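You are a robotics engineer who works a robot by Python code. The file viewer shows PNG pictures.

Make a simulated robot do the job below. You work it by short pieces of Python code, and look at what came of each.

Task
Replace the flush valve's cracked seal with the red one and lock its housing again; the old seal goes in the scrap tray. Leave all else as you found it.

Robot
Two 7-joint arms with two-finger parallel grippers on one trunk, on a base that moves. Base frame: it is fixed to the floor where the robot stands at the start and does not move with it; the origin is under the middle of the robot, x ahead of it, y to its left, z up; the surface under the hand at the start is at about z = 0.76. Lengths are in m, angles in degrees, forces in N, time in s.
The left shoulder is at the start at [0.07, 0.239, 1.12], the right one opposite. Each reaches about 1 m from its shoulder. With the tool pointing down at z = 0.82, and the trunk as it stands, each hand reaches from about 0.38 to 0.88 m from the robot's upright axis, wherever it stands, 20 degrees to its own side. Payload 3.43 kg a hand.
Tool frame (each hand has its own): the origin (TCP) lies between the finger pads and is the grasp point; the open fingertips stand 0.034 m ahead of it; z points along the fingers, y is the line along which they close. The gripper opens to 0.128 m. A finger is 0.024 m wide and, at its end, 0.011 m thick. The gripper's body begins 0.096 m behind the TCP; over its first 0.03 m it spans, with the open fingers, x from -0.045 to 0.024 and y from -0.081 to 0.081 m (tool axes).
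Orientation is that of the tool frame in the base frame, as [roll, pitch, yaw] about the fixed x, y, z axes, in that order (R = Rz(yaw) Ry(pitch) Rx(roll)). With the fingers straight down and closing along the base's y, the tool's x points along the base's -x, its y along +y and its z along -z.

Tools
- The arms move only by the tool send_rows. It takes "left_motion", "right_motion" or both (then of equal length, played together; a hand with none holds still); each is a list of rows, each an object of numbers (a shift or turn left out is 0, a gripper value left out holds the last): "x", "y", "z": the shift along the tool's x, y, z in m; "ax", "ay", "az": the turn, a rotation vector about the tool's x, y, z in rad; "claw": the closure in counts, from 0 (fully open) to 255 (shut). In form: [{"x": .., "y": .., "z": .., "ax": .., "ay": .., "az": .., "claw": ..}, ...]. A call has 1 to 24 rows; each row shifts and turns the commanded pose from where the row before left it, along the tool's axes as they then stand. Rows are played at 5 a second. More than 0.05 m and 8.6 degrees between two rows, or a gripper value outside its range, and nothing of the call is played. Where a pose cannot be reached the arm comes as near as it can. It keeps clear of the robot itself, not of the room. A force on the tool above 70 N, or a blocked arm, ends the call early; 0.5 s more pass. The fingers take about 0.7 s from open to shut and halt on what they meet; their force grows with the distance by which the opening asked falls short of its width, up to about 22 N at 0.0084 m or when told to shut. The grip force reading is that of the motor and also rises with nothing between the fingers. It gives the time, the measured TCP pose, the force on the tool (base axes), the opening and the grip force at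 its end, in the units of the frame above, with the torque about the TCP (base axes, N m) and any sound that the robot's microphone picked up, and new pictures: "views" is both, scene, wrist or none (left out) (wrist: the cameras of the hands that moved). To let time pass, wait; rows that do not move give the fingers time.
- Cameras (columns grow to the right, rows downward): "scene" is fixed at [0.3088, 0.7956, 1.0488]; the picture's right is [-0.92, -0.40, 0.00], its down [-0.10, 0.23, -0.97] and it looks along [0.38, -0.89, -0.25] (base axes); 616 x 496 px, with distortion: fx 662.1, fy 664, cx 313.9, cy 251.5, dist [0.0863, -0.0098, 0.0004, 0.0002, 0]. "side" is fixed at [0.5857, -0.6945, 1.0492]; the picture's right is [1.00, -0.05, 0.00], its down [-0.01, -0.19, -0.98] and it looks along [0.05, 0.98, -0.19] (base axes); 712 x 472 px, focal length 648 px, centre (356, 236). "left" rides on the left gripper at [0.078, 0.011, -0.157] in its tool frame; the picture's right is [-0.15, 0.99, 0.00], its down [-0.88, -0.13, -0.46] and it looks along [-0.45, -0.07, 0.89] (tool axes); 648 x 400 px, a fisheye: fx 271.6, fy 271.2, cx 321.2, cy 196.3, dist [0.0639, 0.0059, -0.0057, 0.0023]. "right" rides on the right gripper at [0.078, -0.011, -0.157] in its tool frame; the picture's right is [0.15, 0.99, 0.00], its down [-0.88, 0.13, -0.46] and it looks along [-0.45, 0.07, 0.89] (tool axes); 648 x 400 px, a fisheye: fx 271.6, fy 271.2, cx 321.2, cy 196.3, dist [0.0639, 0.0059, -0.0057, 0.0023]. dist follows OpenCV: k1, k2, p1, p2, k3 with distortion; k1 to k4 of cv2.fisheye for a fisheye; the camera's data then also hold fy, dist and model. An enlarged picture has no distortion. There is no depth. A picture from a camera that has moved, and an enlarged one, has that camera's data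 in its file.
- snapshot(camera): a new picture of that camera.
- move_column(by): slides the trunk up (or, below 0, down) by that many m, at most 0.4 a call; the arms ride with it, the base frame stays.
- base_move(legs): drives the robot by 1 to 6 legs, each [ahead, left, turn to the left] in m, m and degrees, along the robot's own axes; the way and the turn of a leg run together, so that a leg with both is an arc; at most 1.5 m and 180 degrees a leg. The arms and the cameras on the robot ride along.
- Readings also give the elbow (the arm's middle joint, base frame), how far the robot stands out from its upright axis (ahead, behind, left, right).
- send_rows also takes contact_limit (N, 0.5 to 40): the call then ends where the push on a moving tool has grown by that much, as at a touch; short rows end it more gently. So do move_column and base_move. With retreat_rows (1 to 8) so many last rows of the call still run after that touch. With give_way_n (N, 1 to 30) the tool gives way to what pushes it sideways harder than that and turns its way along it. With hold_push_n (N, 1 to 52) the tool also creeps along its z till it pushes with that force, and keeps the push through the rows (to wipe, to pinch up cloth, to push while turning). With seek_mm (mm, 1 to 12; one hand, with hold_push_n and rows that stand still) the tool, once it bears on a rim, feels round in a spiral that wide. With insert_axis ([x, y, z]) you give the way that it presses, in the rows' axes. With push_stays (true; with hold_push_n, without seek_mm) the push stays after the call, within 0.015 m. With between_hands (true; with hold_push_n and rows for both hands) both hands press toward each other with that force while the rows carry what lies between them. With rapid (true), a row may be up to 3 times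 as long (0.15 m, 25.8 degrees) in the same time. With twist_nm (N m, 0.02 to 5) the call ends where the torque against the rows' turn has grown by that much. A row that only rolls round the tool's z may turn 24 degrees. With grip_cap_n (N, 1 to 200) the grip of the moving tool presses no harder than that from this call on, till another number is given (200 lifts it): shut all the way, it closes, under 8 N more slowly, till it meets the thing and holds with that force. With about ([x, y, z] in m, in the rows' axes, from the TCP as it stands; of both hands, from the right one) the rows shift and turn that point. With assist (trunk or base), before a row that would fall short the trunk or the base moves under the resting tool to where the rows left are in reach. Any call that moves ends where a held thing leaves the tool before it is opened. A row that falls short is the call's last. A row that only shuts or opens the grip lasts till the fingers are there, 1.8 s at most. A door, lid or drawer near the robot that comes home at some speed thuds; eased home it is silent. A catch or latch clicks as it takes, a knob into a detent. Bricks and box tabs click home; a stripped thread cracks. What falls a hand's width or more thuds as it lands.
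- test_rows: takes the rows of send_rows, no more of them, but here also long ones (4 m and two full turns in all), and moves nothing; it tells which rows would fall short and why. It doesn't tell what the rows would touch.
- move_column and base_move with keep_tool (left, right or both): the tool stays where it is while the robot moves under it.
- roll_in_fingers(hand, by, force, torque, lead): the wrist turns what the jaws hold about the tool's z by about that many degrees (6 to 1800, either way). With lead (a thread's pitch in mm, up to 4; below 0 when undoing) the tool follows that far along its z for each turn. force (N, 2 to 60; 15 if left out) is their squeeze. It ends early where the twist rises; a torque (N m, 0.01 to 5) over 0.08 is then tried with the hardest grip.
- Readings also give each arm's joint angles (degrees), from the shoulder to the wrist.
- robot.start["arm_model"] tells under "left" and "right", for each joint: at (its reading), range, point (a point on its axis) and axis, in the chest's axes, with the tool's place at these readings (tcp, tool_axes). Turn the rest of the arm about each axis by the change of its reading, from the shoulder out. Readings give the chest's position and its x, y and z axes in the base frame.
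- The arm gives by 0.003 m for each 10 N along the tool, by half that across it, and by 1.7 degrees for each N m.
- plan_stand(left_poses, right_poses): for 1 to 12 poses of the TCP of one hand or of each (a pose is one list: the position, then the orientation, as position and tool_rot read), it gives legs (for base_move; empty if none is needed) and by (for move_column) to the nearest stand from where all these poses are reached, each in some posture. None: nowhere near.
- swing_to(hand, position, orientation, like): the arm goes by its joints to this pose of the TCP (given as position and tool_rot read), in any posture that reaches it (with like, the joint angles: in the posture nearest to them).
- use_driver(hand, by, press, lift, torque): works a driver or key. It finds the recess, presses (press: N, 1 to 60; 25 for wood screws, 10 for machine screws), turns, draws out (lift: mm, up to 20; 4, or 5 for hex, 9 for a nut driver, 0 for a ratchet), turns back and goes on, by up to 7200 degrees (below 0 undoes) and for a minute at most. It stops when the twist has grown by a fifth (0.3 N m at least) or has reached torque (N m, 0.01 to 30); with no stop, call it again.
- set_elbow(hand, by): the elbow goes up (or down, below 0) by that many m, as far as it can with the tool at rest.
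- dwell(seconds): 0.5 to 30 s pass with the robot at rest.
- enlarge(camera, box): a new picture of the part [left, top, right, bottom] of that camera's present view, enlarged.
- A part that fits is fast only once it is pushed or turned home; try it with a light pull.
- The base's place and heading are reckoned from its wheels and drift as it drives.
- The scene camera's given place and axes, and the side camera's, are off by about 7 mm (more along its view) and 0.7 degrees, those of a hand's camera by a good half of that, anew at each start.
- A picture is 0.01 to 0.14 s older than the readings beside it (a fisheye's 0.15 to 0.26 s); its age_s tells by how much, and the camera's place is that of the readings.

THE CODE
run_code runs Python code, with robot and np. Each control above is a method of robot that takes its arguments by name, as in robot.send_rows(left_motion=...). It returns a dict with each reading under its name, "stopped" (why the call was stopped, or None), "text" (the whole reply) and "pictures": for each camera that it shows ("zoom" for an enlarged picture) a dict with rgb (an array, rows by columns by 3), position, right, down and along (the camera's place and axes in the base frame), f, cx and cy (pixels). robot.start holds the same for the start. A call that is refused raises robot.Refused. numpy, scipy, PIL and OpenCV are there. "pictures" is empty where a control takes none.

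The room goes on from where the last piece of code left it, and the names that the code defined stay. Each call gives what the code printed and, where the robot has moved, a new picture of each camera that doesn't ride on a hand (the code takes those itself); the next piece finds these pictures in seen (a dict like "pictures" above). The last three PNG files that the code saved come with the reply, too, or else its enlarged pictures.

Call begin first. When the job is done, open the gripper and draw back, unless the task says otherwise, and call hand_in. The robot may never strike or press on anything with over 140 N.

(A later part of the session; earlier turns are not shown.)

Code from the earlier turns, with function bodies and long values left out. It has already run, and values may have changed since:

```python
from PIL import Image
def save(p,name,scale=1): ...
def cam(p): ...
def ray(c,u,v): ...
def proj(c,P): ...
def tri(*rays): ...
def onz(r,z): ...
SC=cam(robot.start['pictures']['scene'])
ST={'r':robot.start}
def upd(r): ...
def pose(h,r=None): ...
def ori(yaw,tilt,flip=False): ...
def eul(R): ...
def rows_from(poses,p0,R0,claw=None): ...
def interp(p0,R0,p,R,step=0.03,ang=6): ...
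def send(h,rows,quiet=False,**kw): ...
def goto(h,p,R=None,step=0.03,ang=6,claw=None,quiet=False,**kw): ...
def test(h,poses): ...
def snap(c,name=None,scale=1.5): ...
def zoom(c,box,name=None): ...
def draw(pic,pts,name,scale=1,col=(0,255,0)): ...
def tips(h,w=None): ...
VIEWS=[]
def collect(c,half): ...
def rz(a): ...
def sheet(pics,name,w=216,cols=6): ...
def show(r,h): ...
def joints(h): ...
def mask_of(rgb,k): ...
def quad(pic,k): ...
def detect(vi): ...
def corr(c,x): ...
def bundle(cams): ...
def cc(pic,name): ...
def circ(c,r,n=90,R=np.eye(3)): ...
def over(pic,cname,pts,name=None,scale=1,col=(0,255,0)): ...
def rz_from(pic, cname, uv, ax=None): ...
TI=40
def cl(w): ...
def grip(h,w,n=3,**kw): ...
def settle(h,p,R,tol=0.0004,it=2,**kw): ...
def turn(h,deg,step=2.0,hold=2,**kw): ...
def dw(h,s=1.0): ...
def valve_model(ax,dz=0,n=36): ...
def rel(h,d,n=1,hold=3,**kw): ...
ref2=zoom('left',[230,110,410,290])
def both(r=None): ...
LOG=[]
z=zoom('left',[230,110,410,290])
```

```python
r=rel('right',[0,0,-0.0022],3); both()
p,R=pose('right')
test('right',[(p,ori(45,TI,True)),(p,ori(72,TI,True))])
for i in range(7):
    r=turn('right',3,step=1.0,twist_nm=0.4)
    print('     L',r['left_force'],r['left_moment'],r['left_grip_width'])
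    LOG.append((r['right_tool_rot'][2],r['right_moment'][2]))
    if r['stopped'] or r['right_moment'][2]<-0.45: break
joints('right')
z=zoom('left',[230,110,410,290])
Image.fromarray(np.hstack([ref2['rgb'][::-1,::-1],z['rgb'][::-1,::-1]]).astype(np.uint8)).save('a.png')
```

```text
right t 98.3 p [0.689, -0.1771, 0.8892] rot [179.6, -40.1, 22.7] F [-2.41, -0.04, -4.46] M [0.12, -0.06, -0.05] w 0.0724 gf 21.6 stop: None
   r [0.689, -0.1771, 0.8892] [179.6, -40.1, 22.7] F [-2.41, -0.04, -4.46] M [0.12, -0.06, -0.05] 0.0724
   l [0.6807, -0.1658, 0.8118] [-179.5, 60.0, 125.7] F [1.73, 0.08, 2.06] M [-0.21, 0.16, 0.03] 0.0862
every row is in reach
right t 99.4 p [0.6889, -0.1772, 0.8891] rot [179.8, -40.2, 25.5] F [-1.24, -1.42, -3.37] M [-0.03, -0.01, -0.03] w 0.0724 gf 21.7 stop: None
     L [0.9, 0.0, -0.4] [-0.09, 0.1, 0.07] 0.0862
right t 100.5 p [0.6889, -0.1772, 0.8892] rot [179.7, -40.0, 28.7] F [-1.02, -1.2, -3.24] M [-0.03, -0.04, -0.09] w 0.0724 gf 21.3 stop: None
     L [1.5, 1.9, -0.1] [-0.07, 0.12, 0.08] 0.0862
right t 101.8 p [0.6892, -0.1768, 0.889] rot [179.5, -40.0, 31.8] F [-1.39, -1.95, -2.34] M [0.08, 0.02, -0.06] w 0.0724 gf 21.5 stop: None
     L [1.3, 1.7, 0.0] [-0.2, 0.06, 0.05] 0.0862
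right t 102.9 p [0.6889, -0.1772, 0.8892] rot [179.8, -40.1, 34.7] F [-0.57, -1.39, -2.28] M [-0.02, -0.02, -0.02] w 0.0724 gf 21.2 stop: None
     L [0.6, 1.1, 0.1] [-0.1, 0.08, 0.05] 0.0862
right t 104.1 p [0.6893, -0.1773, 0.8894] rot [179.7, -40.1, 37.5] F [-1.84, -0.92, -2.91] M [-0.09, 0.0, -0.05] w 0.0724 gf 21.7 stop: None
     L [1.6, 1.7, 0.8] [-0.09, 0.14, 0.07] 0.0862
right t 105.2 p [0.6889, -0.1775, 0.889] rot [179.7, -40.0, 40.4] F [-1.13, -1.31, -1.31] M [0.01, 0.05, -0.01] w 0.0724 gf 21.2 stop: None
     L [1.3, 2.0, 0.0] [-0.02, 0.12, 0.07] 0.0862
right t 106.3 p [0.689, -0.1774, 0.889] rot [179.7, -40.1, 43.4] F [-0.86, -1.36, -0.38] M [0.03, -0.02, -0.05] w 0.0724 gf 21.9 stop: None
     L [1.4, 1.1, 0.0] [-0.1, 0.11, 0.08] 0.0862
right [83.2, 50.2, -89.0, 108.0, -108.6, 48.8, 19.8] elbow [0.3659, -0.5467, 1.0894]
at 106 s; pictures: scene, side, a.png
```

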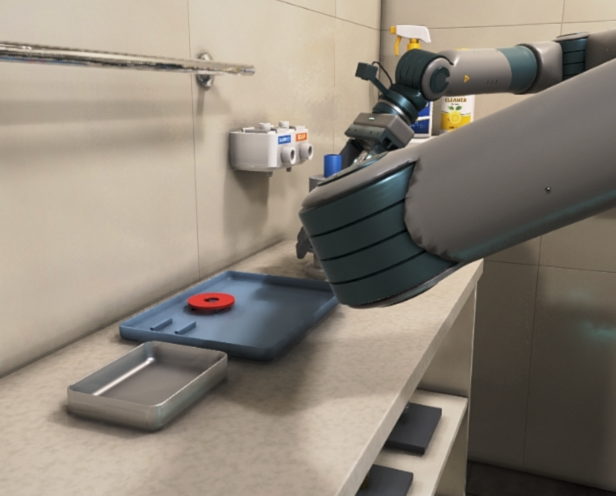

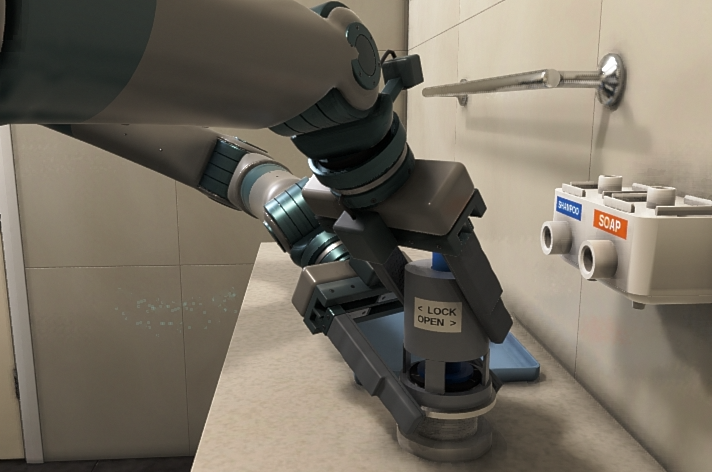

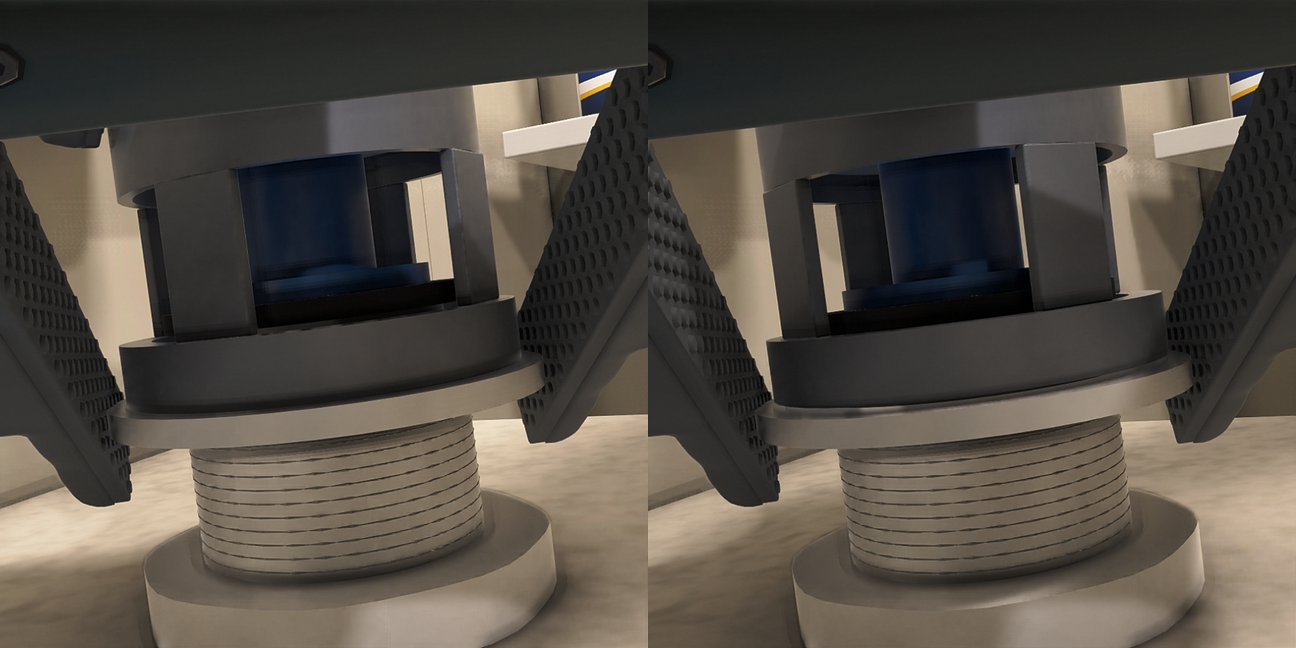

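```python
pre=ST['r']
r=rel('right',[0,0,0.003],6,hold=3,contact_limit=5); both()
z=zoom('left',[230,110,410,290])
Image.fromarray(np.hstack([ref2['rgb'][::-1,::-1],z['rgb'][::-1,::-1]]).astype(np.uint8)).save('a.png')
```

```text
right t 108.5 p [0.6891, -0.1786, 0.891] rot [179.5, -40.1, 43.8] F [-1.28, -0.59, -5.14] M [-0.03, -0.09, -0.05] w 0.0724 gf 21.3 stop: None
   r [0.6891, -0.1786, 0.891] [179.5, -40.1, 43.8] F [-1.28, -0.59, -5.14] M [-0.03, -0.09, -0.05] 0.0724
   l [0.6832, -0.1653, 0.8123] [-179.6, 60.1, 125.5] F [1.42, 0.61, 2.47] M [-0.12, 0.1, 0.07] 0.0862
at 108 s; pictures: scene, side, a.png
```

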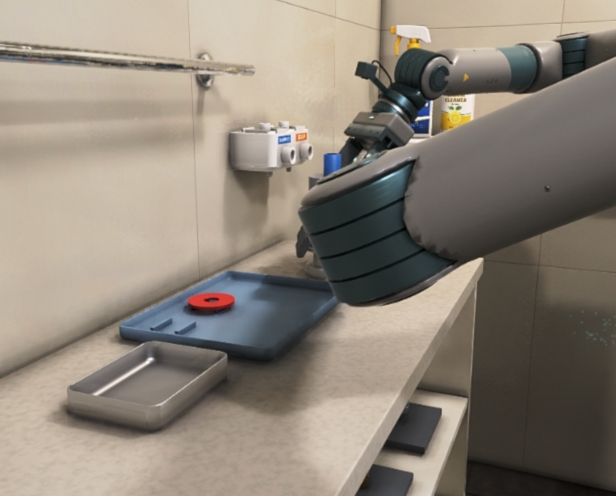

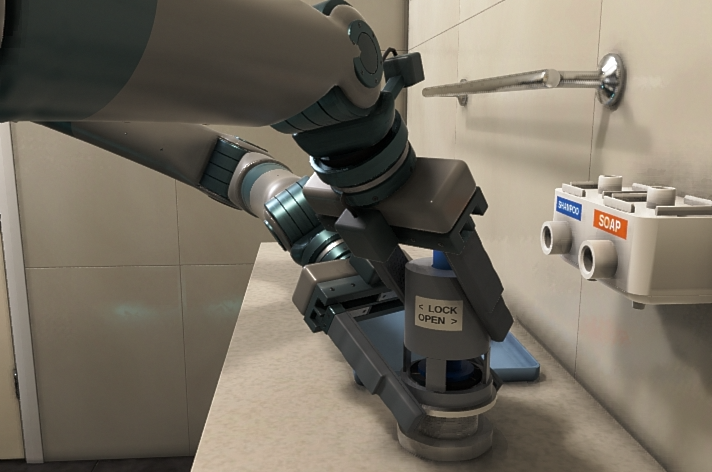

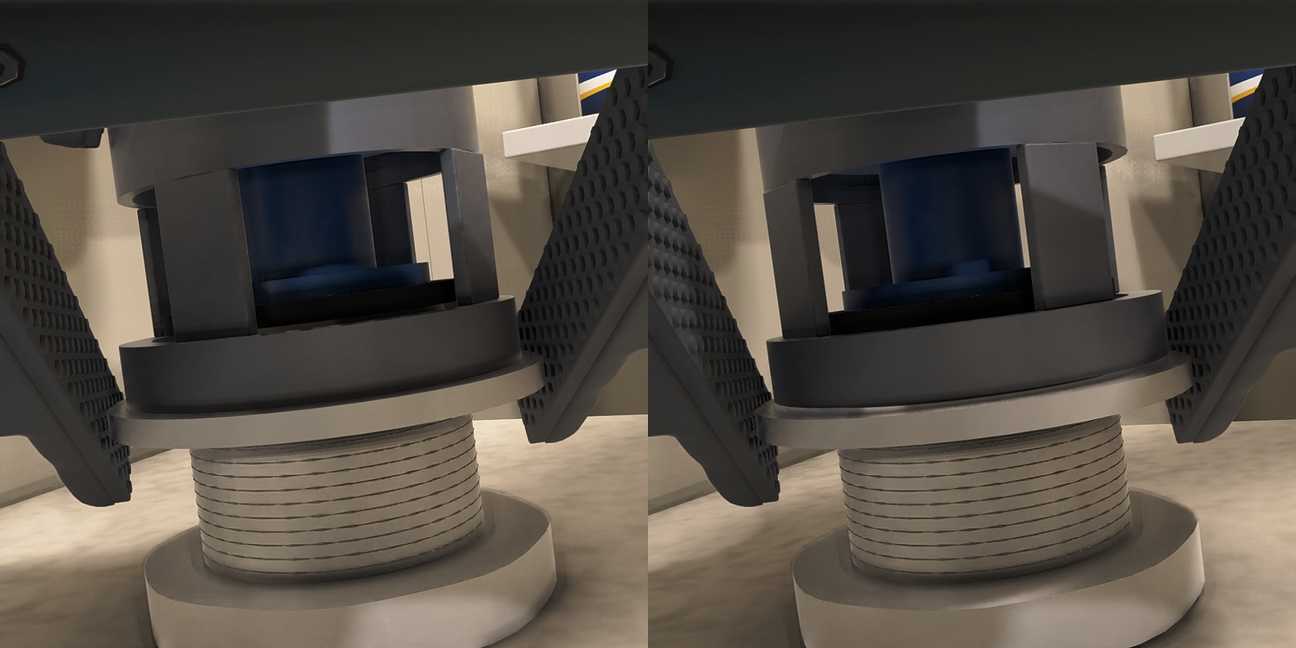

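```python
r=rel('right',[0,0,-0.003],4); both()
TURNED=r['right_tool_rot'][2]+20.1; print('turned',TURNED)
r=grip('right',0.086)
r=turn('right',-60,step=4); both()
r=send('right',[{'claw':255}]+[{}]*5,grip_cap_n=7); both()
```

```text
right t 109.9 p [0.6901, -0.1782, 0.8898] rot [179.8, -40.1, 43.8] F [-2.13, -0.44, -1.89] M [0.04, 0.01, -0.06] w 0.0724 gf 21.2 stop: None
   r [0.6901, -0.1782, 0.8898] [179.8, -40.1, 43.8] F [-2.13, -0.44, -1.89] M [0.04, 0.01, -0.06] 0.0724
   l [0.6835, -0.1665, 0.8104] [-179.7, 59.8, 125.7] F [1.83, 0.55, -0.05] M [-0.06, 0.13, 0.07] 0.0862
turned 63.9
right t 111.8 p [0.6893, -0.1766, 0.8892] rot [179.8, -40.2, 43.6] F [-0.49, 0.08, -0.19] M [0.02, 0.0, -0.05] w 0.0866 gf 0.1 stop: None
right t 115.3 p [0.6896, -0.1756, 0.8892] rot [179.7, -40.2, -16.2] F [0.37, -0.1, 0.12] M [0.0, 0.01, -0.01] w 0.0866 gf 0.1 stop: None
   r [0.6896, -0.1756, 0.8892] [179.7, -40.2, -16.2] F [0.37, -0.1, 0.12] M [0.0, 0.01, -0.01] 0.0866
   l [0.6831, -0.1666, 0.8104] [179.9, 59.8, 125.2] F [-0.14, -0.11, 0.39] M [0.03, 0.07, 0.02] 0.0862
right t 117.6 p [0.6895, -0.176, 0.8897] rot [179.5, -40.0, -16.3] F [0.22, -1.54, 0.44] M [-0.03, -0.05, 0.01] w 0.0723 gf 6.3 stop: None
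   r [0.6895, -0.176, 0.8897] [179.5, -40.0, -16.3] F [0.22, -1.54, 0.44] M [-0.03, -0.05, 0.01] 0.0723
   l [0.6823, -0.165, 0.8099] [-179.8, 60.0, 125.4] F [0.17, 1.26, -0.12] M [-0.09, 0.1, -0.03] 0.0862
at 118 s; pictures: scene, side
```

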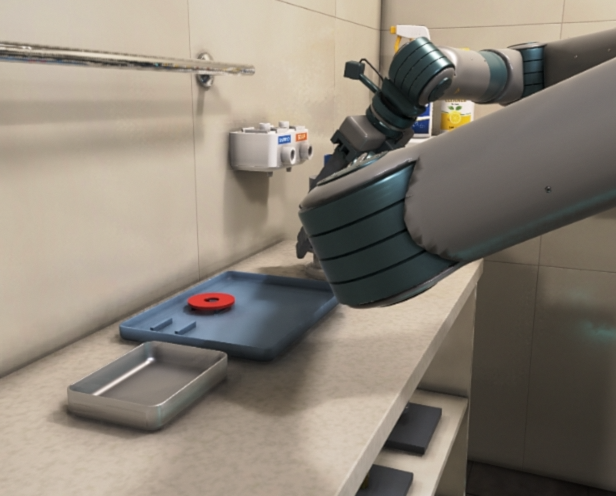

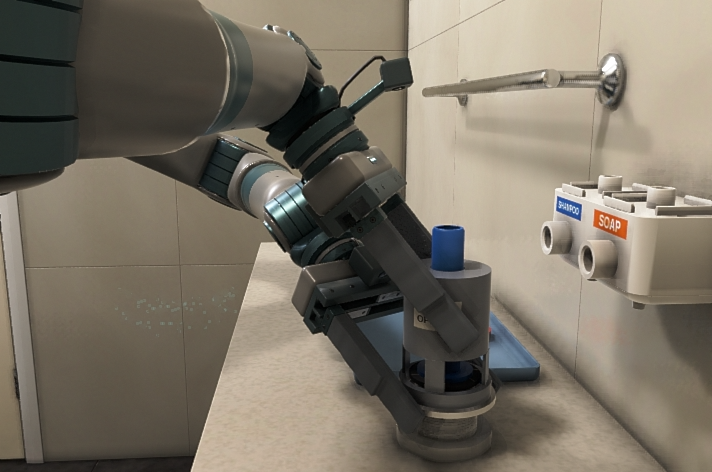

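```python
r=send('right',[{'claw':255}]+[{}]*3,grip_cap_n=200)
YG2=r['right_tool_rot'][2]
r=rel('right',[0,-0.0005,0.002],3); both()
for i in range(9):
    r=turn('right',4,step=1.0,twist_nm=0.4)
    print('     total',round(TURNED+r['right_tool_rot'][2]-YG2,1),'L',r['left_force'],r['left_moment'])
    if r['stopped'] or r['right_moment'][2]<-0.4: break
z=zoom('left',[230,110,410,290])
Image.fromarray(np.hstack([ref2['rgb'][::-1,::-1],z['rgb'][::-1,::-1]]).astype(np.uint8)).save('a.png')
```

```text
right t 118.5 p [0.6898, -0.176, 0.8896] rot [179.6, -40.0, -16.3] F [-0.58, -2.06, 0.98] M [-0.04, 0.02, 0.02] w 0.0716 gf 21.0 stop: None
right t 119.8 p [0.6894, -0.1773, 0.8901] rot [179.6, -39.9, -16.3] F [-0.78, -1.82, -2.44] M [-0.1, -0.01, -0.05] w 0.0716 gf 22.0 stop: None
   r [0.6894, -0.1773, 0.8901] [179.6, -39.9, -16.3] F [-0.78, -1.82, -2.44] M [-0.1, -0.01, -0.05] 0.0716
   l [0.6826, -0.1653, 0.8102] [-179.6, 60.0, 125.5] F [0.77, 1.54, 0.57] M [-0.03, 0.18, 0.05] 0.0862
right t 121.1 p [0.6897, -0.1775, 0.8899] rot [179.8, -39.8, -12.6] F [-2.06, 0.03, -3.38] M [0.03, 0.01, -0.05] w 0.0716 gf 21.1 stop: None
     total 67.6 L [1.1, 0.8, 0.7] [-0.03, 0.15, 0.07]
right t 122.4 p [0.6892, -0.1768, 0.8899] rot [179.7, -39.9, -8.3] F [-0.85, -1.72, -3.71] M [-0.01, -0.04, -0.04] w 0.0716 gf 20.9 stop: None
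     total 71.9 L [1.5, 1.7, 1.5] [-0.11, 0.14, 0.08]
right t 123.7 p [0.6889, -0.1772, 0.8899] rot [179.7, -39.9, -4.4] F [-0.72, -0.81, -3.5] M [0.01, 0.0, -0.04] w 0.0716 gf 20.6 stop: None
     total 75.8 L [1.0, 0.8, 0.8] [-0.08, 0.05, 0.06]
right t 125.0 p [0.6892, -0.1772, 0.89] rot [179.6, -39.9, -0.2] F [-0.88, -1.11, -3.01] M [-0.01, 0.02, -0.05] w 0.0716 gf 21.8 stop: None
     total 80.0 L [1.5, 1.2, 0.4] [-0.09, 0.13, 0.08]
right t 126.3 p [0.6895, -0.1776, 0.8901] rot [179.7, -40.0, 3.5] F [-1.43, -0.34, -3.8] M [0.08, 0.04, -0.02] w 0.0716 gf 21.2 stop: None
     total 83.7 L [1.6, 0.1, 0.5] [-0.07, 0.1, 0.07]
right t 127.8 p [0.6888, -0.1767, 0.89] rot [179.5, -40.1, 7.7] F [-0.96, 0.8, -2.55] M [0.16, 0.09, -0.02] w 0.0716 gf 20.8 stop: None
     total 87.9 L [1.6, -1.0, 1.1] [-0.09, 0.07, 0.07]
right t 129.1 p [0.6891, -0.1761, 0.8927] rot [179.6, -39.9, 11.7] F [-0.6, -0.46, -0.48] M [0.0, 0.08, -0.02] w 0.0716 gf 20.9 stop: None
     total 91.9 L [0.9, 1.2, 0.1] [0.02, 0.07, 0.0]
right t 130.4 p [0.6902, -0.176, 0.8907] rot [179.2, -39.9, 16.0] F [-0.47, -0.36, -0.62] M [-0.03, 0.06, 0.01] w 0.0716 gf 21.4 stop: None
     total 96.2 L [0.3, 0.2, -0.9] [0.01, 0.11, 0.06]
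right t 131.7 p [0.6891, -0.1777, 0.8919] rot [179.4, -40.0, 20.0] F [-0.23, 0.07, -0.88] M [-0.01, 0.02, 0.01] w 0.0716 gf 21.1 stop: None
     total 100.2 L [0.2, 0.8, -0.3] [0.05, 0.05, -0.04]
at 132 s; pictures: scene, side, a.png
```

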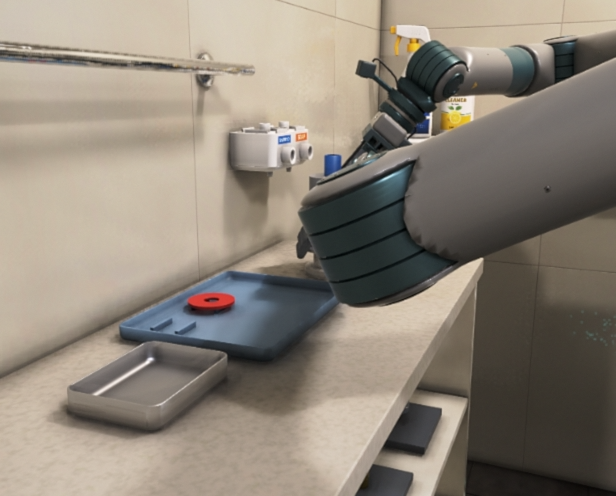

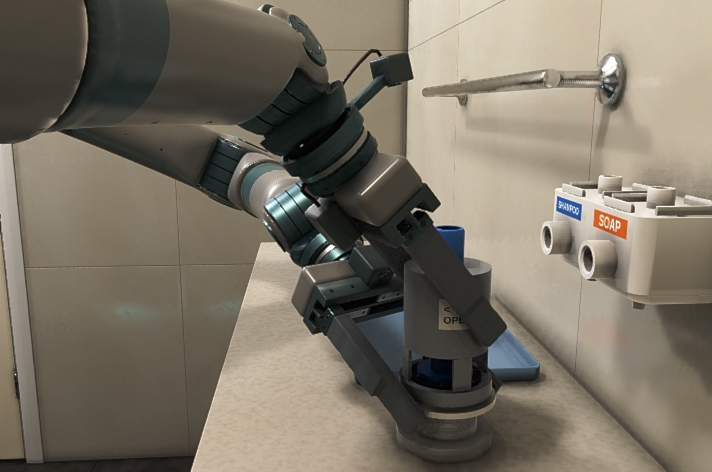

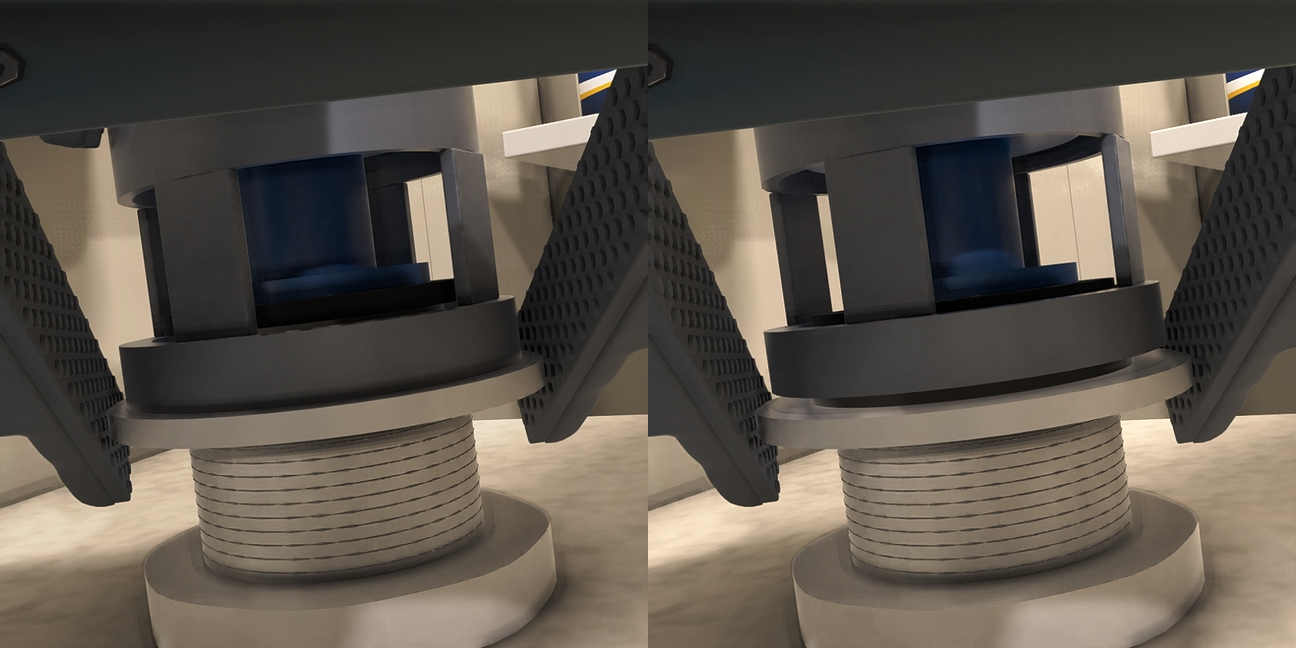

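```python
H_OFF=pose('right'); L_HOLD=pose('left')
r=rel('right',[0,0,0.02],10,hold=3,contact_limit=3); both()
z=zoom('left',[230,110,410,290]); Image.fromarray(z['rgb'][::-1,::-1].astype(np.uint8)).save('a.png')
zoom('side',[370,320,520,450],'b.png')
```

```text
right t 134.5 p [0.6891, -0.1758, 0.911] rot [179.4, -40.0, 20.0] F [-0.15, -0.16, -0.6] M [-0.01, 0.01, 0.01] w 0.0716 gf 21.0 stop: None
   r [0.6891, -0.1758, 0.911] [179.4, -40.0, 20.0] F [-0.15, -0.16, -0.6] M [-0.01, 0.01, 0.01] 0.0716
   l [0.682, -0.1657, 0.8111] [180.0, 60.0, 125.2] F [-0.25, 0.04, -0.02] M [0.0, 0.07, -0.03] 0.0862
at 135 s; pictures: scene, side, a.png, b.png
```

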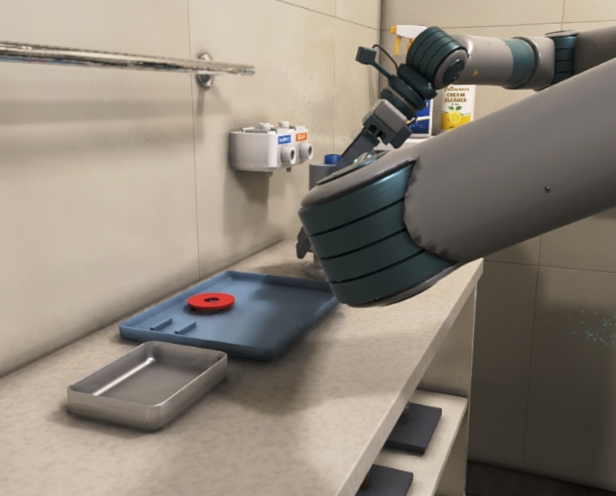

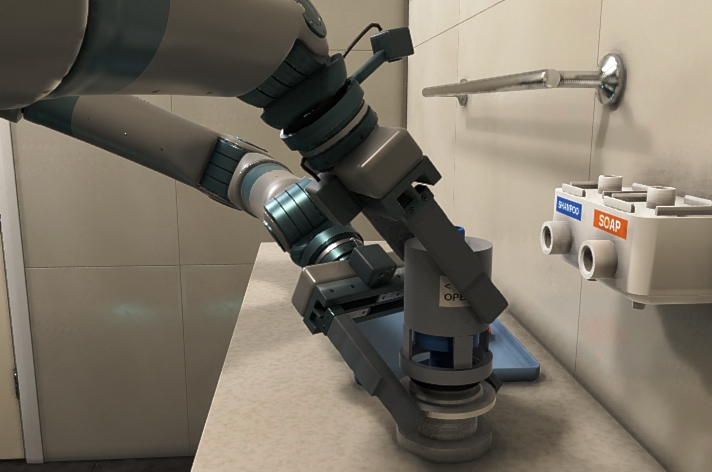

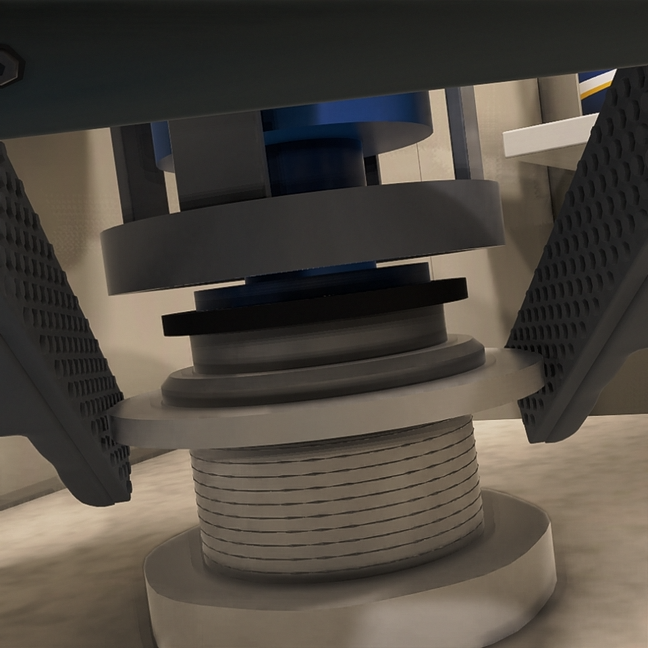

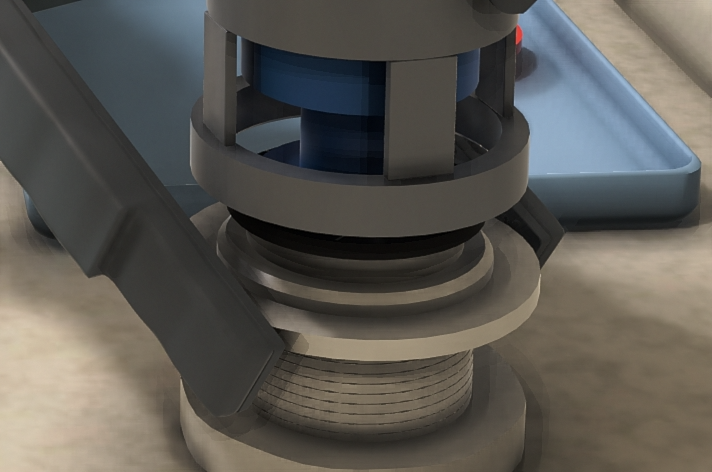

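```python
r=rel('right',[0,0,0.06],15,hold=2,contact_limit=2.5); both()
if not r['stopped']:
    r=rel('right',[0,0,0.09],20,hold=3,contact_limit=2.5); both()
joints('right')
z=zoom('left',[230,110,410,290]); Image.fromarray(z['rgb'][::-1,::-1].astype(np.uint8)).save('a.png')
zP=zoom('side',[290,190,620,472],'b.png')
```

```text
right t 138.1 p [0.69, -0.1756, 0.9719] rot [179.4, -40.0, 20.0] F [-0.28, -0.04, -0.55] M [-0.01, 0.04, -0.02] w 0.0716 gf 21.3 stop: None
   r [0.69, -0.1756, 0.9719] [179.4, -40.0, 20.0] F [-0.28, -0.04, -0.55] M [-0.01, 0.04, -0.02] 0.0716
   l [0.682, -0.1657, 0.8111] [180.0, 60.0, 125.2] F [0.31, 0.18, 0.15] M [0.02, 0.04, 0.05] 0.0862
right t 142.9 p [0.6891, -0.1747, 1.0611] rot [179.4, -40.0, 20.0] F [0.07, -0.1, -0.44] M [-0.02, 0.01, 0.01] w 0.0716 gf 20.9 stop: None
   r [0.6891, -0.1747, 1.0611] [179.4, -40.0, 20.0] F [0.07, -0.1, -0.44] M [-0.02, 0.01, 0.01] 0.0716
   l [0.682, -0.1657, 0.8111] [179.9, 59.9, 125.1] F [-0.01, -0.16, 0.33] M [0.02, 0.09, -0.01] 0.0862
right [98.9, 44.9, -81.8, 112.2, -109.3, 74.7, 50.3] elbow [0.391, -0.5198, 1.1753]
at 143 s; pictures: scene, side, a.png, b.png
```

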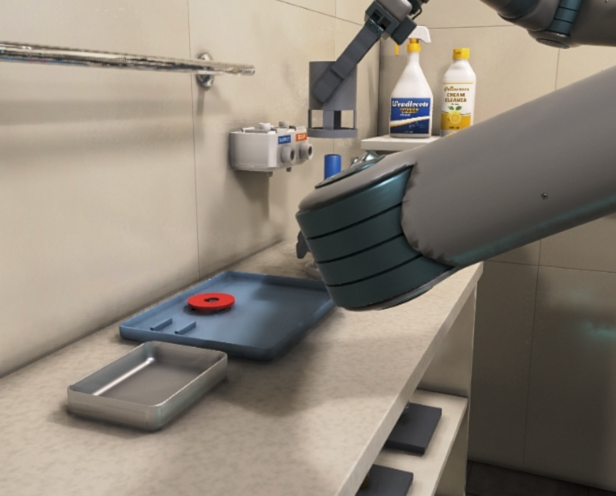

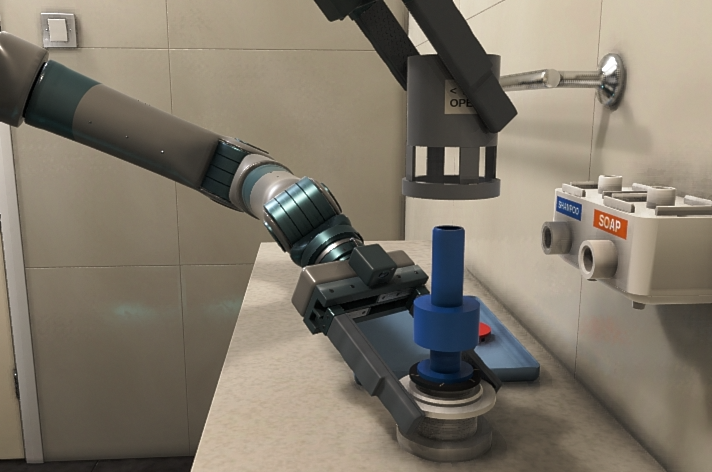

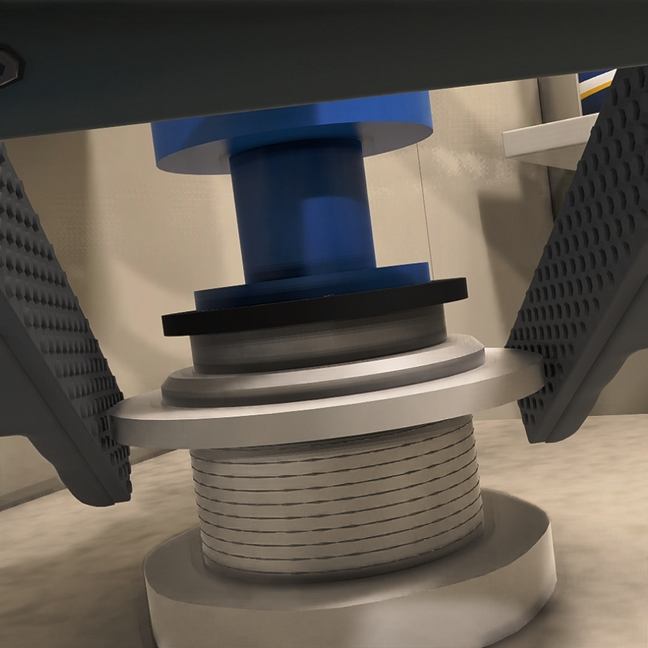

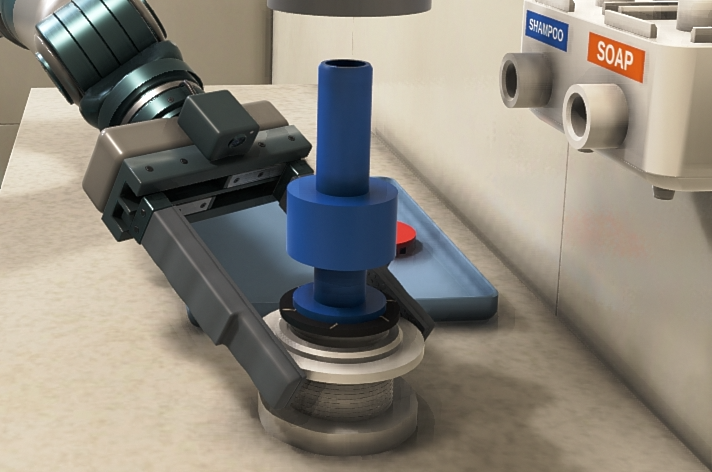

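```python
p,RH=pose('right')
PARK=np.array([0.585,-0.305])
test('right',[([*PARK,1.06],RH),([*PARK,0.843],RH)])
r=goto('right',[*PARK,1.05],RH,step=0.02); joints('right')
r=goto('right',[*PARK,0.86],RH,step=0.02); joints('right')
r=rel('right',[0,0,-0.024],20,hold=3,contact_limit=2.0); both()
```

```text
every row is in reach
right t 145.2 p [0.5854, -0.3037, 1.0494] rot [179.5, -40.0, 20.0] F [-0.2, -0.4, -0.4] M [-0.02, -0.01, -0.01] w 0.0716 gf 21.8 stop: None
right [97.6, 68.4, -78.8, 128.5, -103.6, 72.8, 43.3] elbow [0.2598, -0.6252, 1.1524]
right t 147.6 p [0.5854, -0.306, 0.8601] rot [179.4, -40.1, 20.0] F [0.2, -0.3, -1.1] M [0.01, 0.0, 0.03] w 0.0716 gf 21.3 stop: None
right [78.5, 69.6, -89.8, 129.8, -130.9, 56.5, 51.8] elbow [0.2463, -0.6303, 1.0799]
right t 151.4 p [0.5869, -0.3079, 0.8455] rot [179.5, -40.1, 19.9] F [0.8, 0.0, 1.3] M [0.08, 0.02, -0.03] w 0.0716 gf 21.0 stop: stopped in row 17 (right hand): the force on the tool changed by as much as was asked; the commanded pose now lies on the row's line, as far along as the tool got
   > stopped in row 17 (right hand): the force on the tool changed by as much as was asked; the commanded pose now lies on the row's line, as far along as the tool got
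   r [0.5869, -0.3079, 0.8455] [179.5, -40.1, 19.9] F [0.8, 0.0, 1.3] M [0.08, 0.02, -0.03] 0.0716
   l [0.6819, -0.1656, 0.8111] [179.8, 59.9, 125.0] F [0.2, 0.1, 0.5] M [0.01, 0.03, -0.01] 0.0862
at 151 s; pictures: scene, side
```

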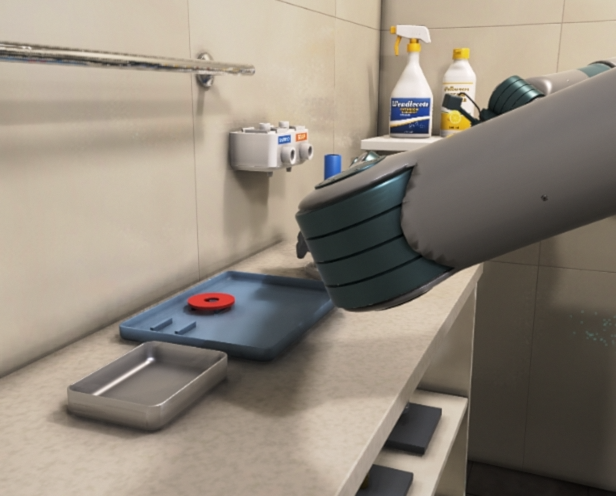

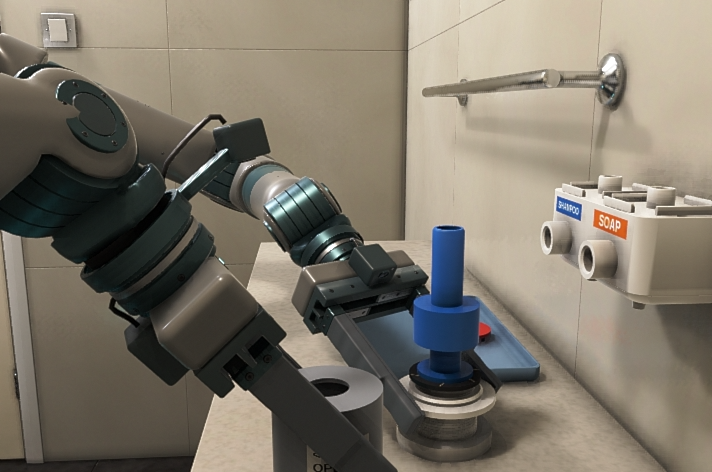

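```python
r=dw('right'); H_PARK=pose('right')
hz_ref=zoom('right',[190,80,450,280],'a.png')
r=grip('right',0.10,n=4)
hz_open=zoom('right',[190,80,450,280],'b.png')
r=rel('right',-0.085*H_PARK[1][:,2]+np.array([0,0,0.03]),6,hold=1)
print('bottle',tri(ray(cc(SC,'scene'),410,115),ray(cc(VIEWS[12]['full'],'left'),357/1.5,370/1.5)))
o,d=ray(cc(SC,'scene'),376,200); print('corner',o+d*(0.855-o[0])/d[0])
```

```text
right t 152.4 p [0.5868, -0.3079, 0.8454] rot [179.5, -40.1, 19.9] F [0.57, -0.05, 0.99] M [0.05, 0.02, -0.05] w 0.0716 gf 21.0 stop: None
right t 153.8 p [0.5873, -0.3077, 0.8452] rot [179.1, -40.0, 20.2] F [0.08, 0.11, 0.13] M [0.01, -0.01, 0.02] w 0.1 gf 0.1 stop: None
right t 155.5 p [0.5327, -0.325, 0.9399] rot [178.9, -40.1, 20.2] F [0.5, 0.4, 0.2] M [0.02, -0.02, -0.02] w 0.1 gf 0.1 stop: None
bottle (array([ 0.7524, -0.867 ,  0.9873]), [0.0001, 0.0001])
corner [ 0.855  -0.9319  0.7565]
at 155 s; pictures: scene, side, a.png, b.png
```

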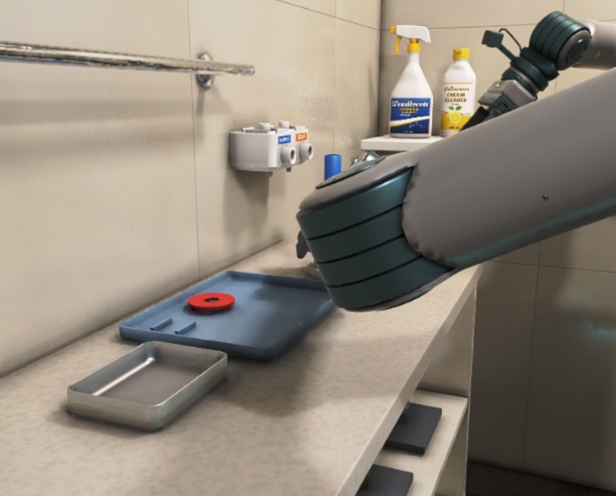

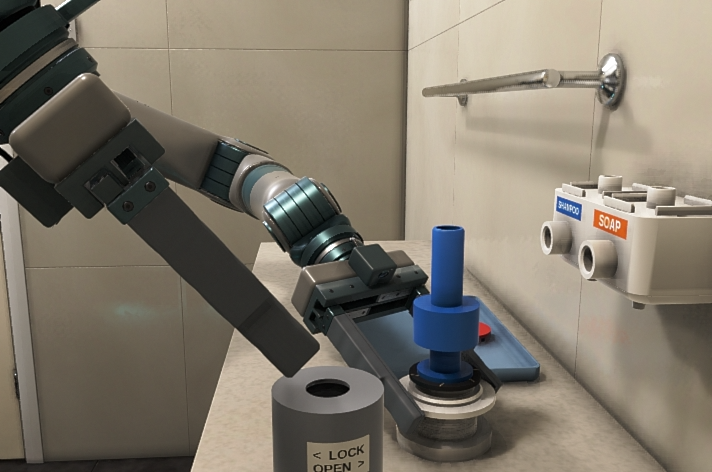

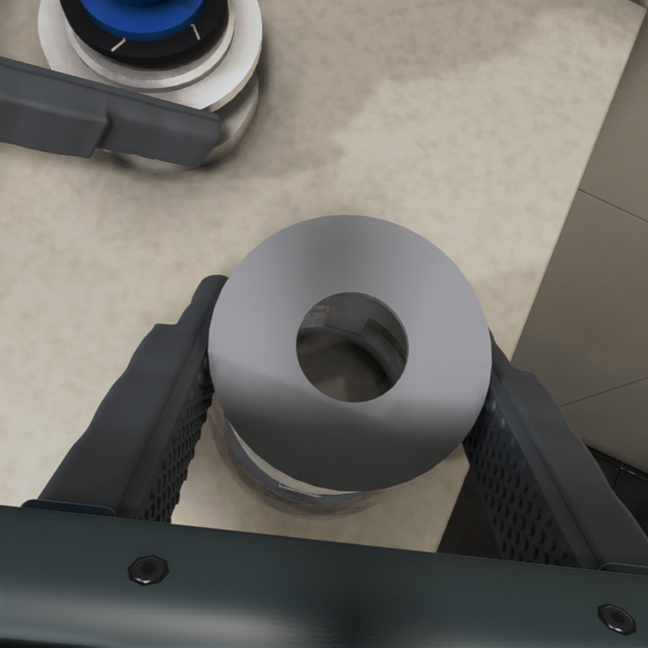

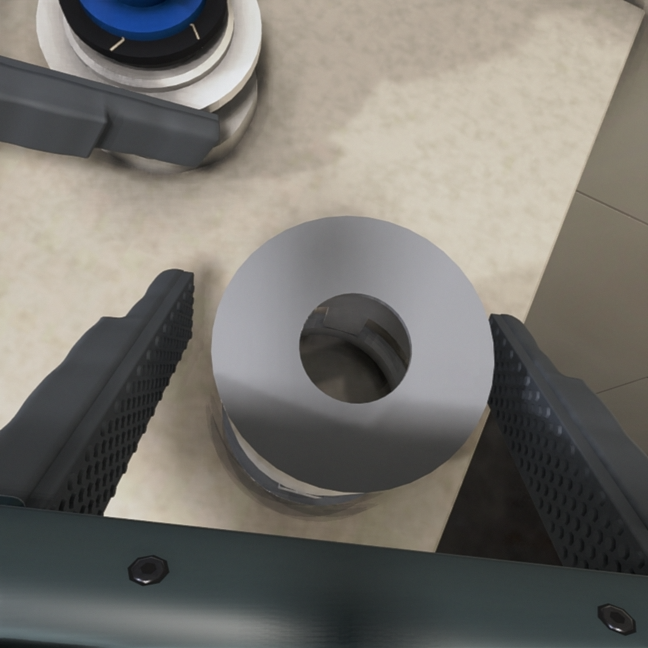

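```python
RP=ori(10,TI,True); AX=np.array([0.6892,-0.1760])
r=goto('right',[0.56,-0.29,1.0],RP,step=0.025)
GP=np.array([*AX,0.923])
r=goto('right',GP-0.07*RP[:,2],RP,step=0.025,claw=cl(0.07)); r=dw('right',0.5)
for n,a,b in [('tube top',(318,64),(372,64)),('float top',(288,188),(398,190)),('float low',(287,249),(395,252)),('flange top',(292,297),(386,299)),('seal top',(279,303),(400,307))]:
    print(n,rz_from(zP,'side',a),rz_from(zP,'side',b))
def piston_model(ax,dz=0,n=30): return [circ([*ax,z+dz],r,n) for r,z in[(0.013,0.950),(0.028,0.884),(0.028,0.851),(0.024,0.8275),(0.031,0.8235)]]
z=zoom('right',[230,90,420,280]); over(z,'right',piston_model(AX),'a.png',1.4)
z=zoom('side',[370,200,540,420]); over(z,'side',piston_model(AX),'b.png',1.8)
```

```text
right t 156.6 p [0.5619, -0.2909, 0.9996] rot [-179.8, -40.0, 9.9] F [0.2, -0.3, 0.1] M [0.01, 0.01, 0.0] w 0.1 gf 0.0 stop: None
right t 158.3 p [0.6438, -0.1839, 0.9743] rot [-179.8, -39.6, 9.9] F [0.6, -0.2, 0.4] M [-0.01, 0.02, 0.02] w 0.0698 gf 0.0 stop: None
right t 158.8 p [0.6434, -0.1839, 0.9744] rot [-179.7, -39.7, 9.9] F [-0.05, -0.26, -0.2] M [-0.02, -0.02, 0.01] w 0.0698 gf 0.1 stop: None
tube top (0.0132, 0.9497) (0.0133, 0.9505)
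float top (0.0268, 0.885) (0.0285, 0.8867)
float low (0.0266, 0.8523) (0.0283, 0.8538)
flange top (0.0235, 0.826) (0.0248, 0.828)
seal top (0.0302, 0.8225) (0.032, 0.8244)
at 159 s; pictures: scene, side, a.png, b.png
```

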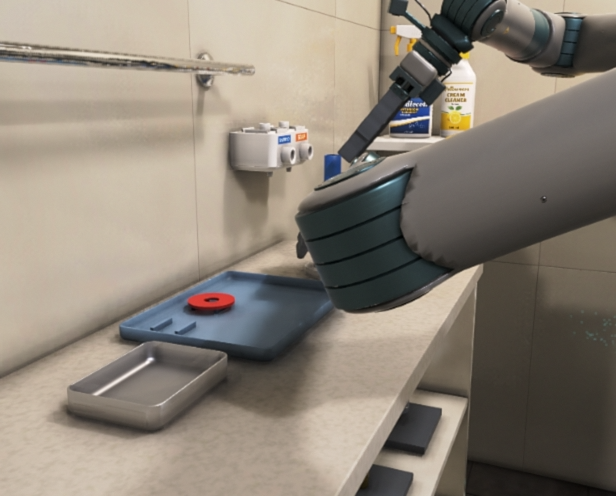

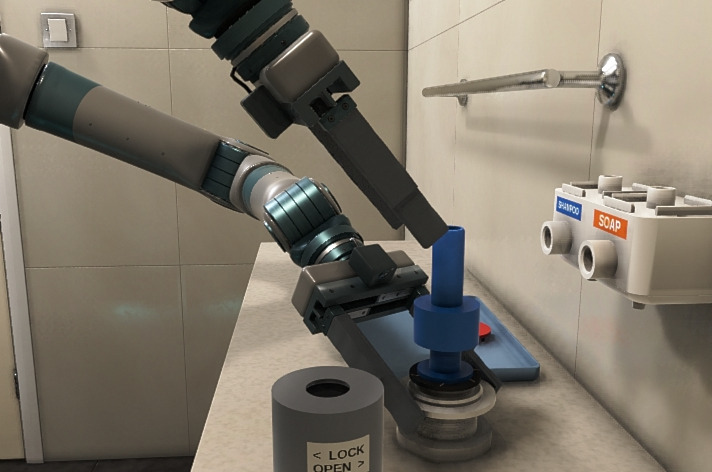

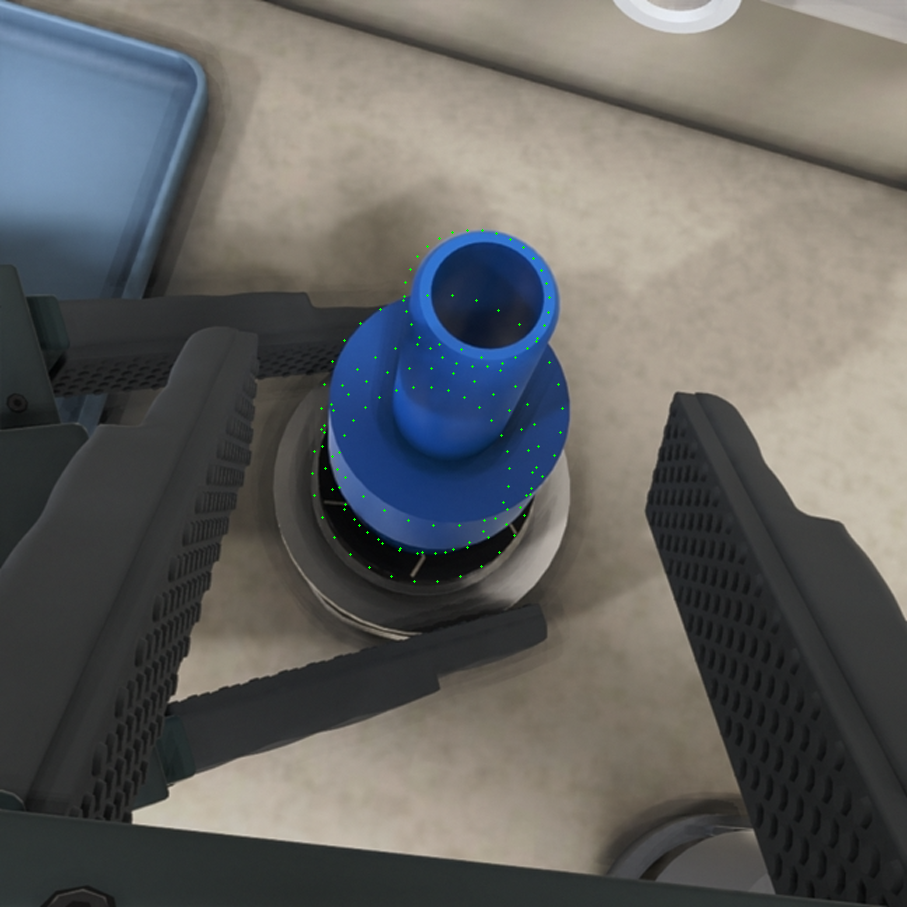

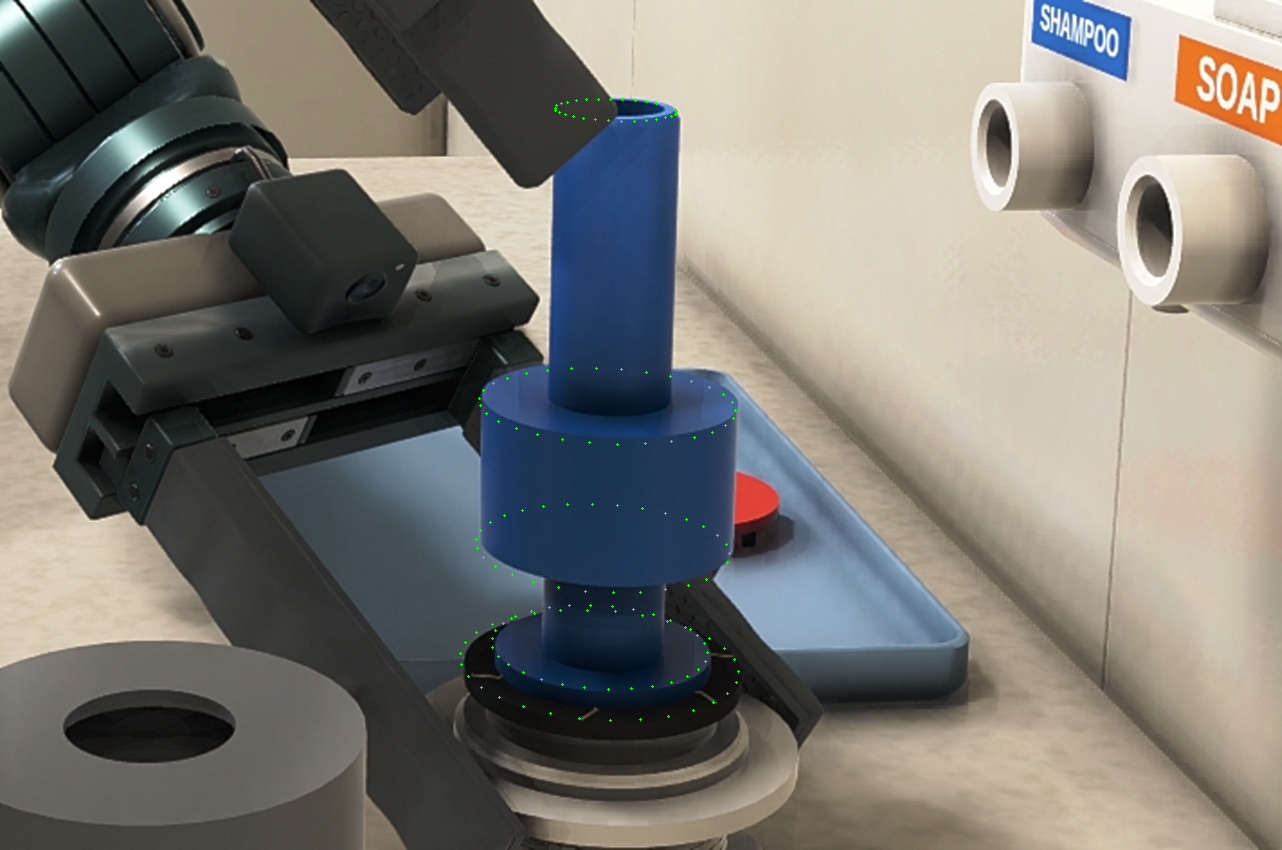

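```python
AX=np.array([0.6895,-0.1769]); GP=np.array([*AX,0.926])
r=goto('right',GP,RP,step=0.008,contact_limit=3)
r=dw('right',0.5)
r=grip('right',0.036)
p,R=pose('right'); e=GP-p; print('err',e)
if np.linalg.norm(e[:2])>0.0008: r=rel('right',[e[0],e[1],0])
r=send('right',[{'claw':255}]+[{}]*6,grip_cap_n=7); both()
r=send('right',[{'claw':255}]+[{}]*3,grip_cap_n=200); both()
P_GRIP=pose('right')
pz_ref=zoom('right',[230,90,420,280]); pl_ref=zoom('left',[230,110,410,290])
r=rel('right',[0,0,0.008],8,hold=3,contact_limit=4); both()
z=zoom('left',[230,110,410,290])
Image.fromarray(np.hstack([pl_ref['rgb'][::-1,::-1],z['rgb'][::-1,::-1]]).astype(np.uint8)).save('a.png')
```

```text
right t 162.1 p [0.6892, -0.1769, 0.9283] rot [180.0, -40.3, 10.2] F [0.7, 0.2, -0.1] M [0.01, 0.03, -0.04] w 0.0698 gf 0.1 stop: None
right t 162.6 p [0.6895, -0.1767, 0.9281] rot [180.0, -40.3, 10.2] F [0.29, 0.13, 0.06] M [0.01, 0.03, 0.03] w 0.0698 gf 0.0 stop: None
right t 163.8 p [0.6893, -0.1772, 0.9278] rot [-179.9, -40.3, 10.1] F [-0.11, -0.03, -0.01] M [0.01, -0.01, 0.0] w 0.0358 gf 0.1 stop: None
err [ 0.0002  0.0003 -0.0018]
right t 166.0 p [0.6893, -0.177, 0.9283] rot [-179.9, -40.2, 10.0] F [0.26, 0.04, 0.26] M [0.01, 0.01, 0.0] w 0.0267 gf 5.7 stop: None
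   r [0.6893, -0.177, 0.9283] [-179.9, -40.2, 10.0] F [0.26, 0.04, 0.26] M [0.01, 0.01, 0.0] 0.0267
   l [0.682, -0.1656, 0.8111] [179.7, 59.8, 125.0] F [-0.26, 0.06, -0.04] M [-0.03, 0.01, 0.0] 0.0862
right t 166.9 p [0.6896, -0.1766, 0.9283] rot [179.8, -40.2, 10.3] F [-0.45, 0.46, 1.03] M [0.09, 0.12, 0.03] w 0.0259 gf 21.1 stop: None
   r [0.6896, -0.1766, 0.9283] [179.8, -40.2, 10.3] F [-0.45, 0.46, 1.03] M [0.09, 0.12, 0.03] 0.0259
   l [0.6821, -0.1656, 0.811] [180.0, 59.8, 125.2] F [0.41, -0.04, 0.12] M [-0.03, 0.12, -0.03] 0.0862
right t 169.3 p [0.6899, -0.176, 0.9356] rot [179.5, -40.4, 10.4] F [-0.07, -0.57, -0.81] M [-0.03, 0.04, 0.0] w 0.0259 gf 21.5 stop: None
   r [0.6899, -0.176, 0.9356] [179.5, -40.4, 10.4] F [-0.07, -0.57, -0.81] M [-0.03, 0.04, 0.0] 0.0259
   l [0.682, -0.1655, 0.8111] [179.9, 59.9, 125.1] F [0.14, 0.11, -0.17] M [0.02, 0.04, 0.0] 0.0862
at 169 s; pictures: scene, side, a.png
```

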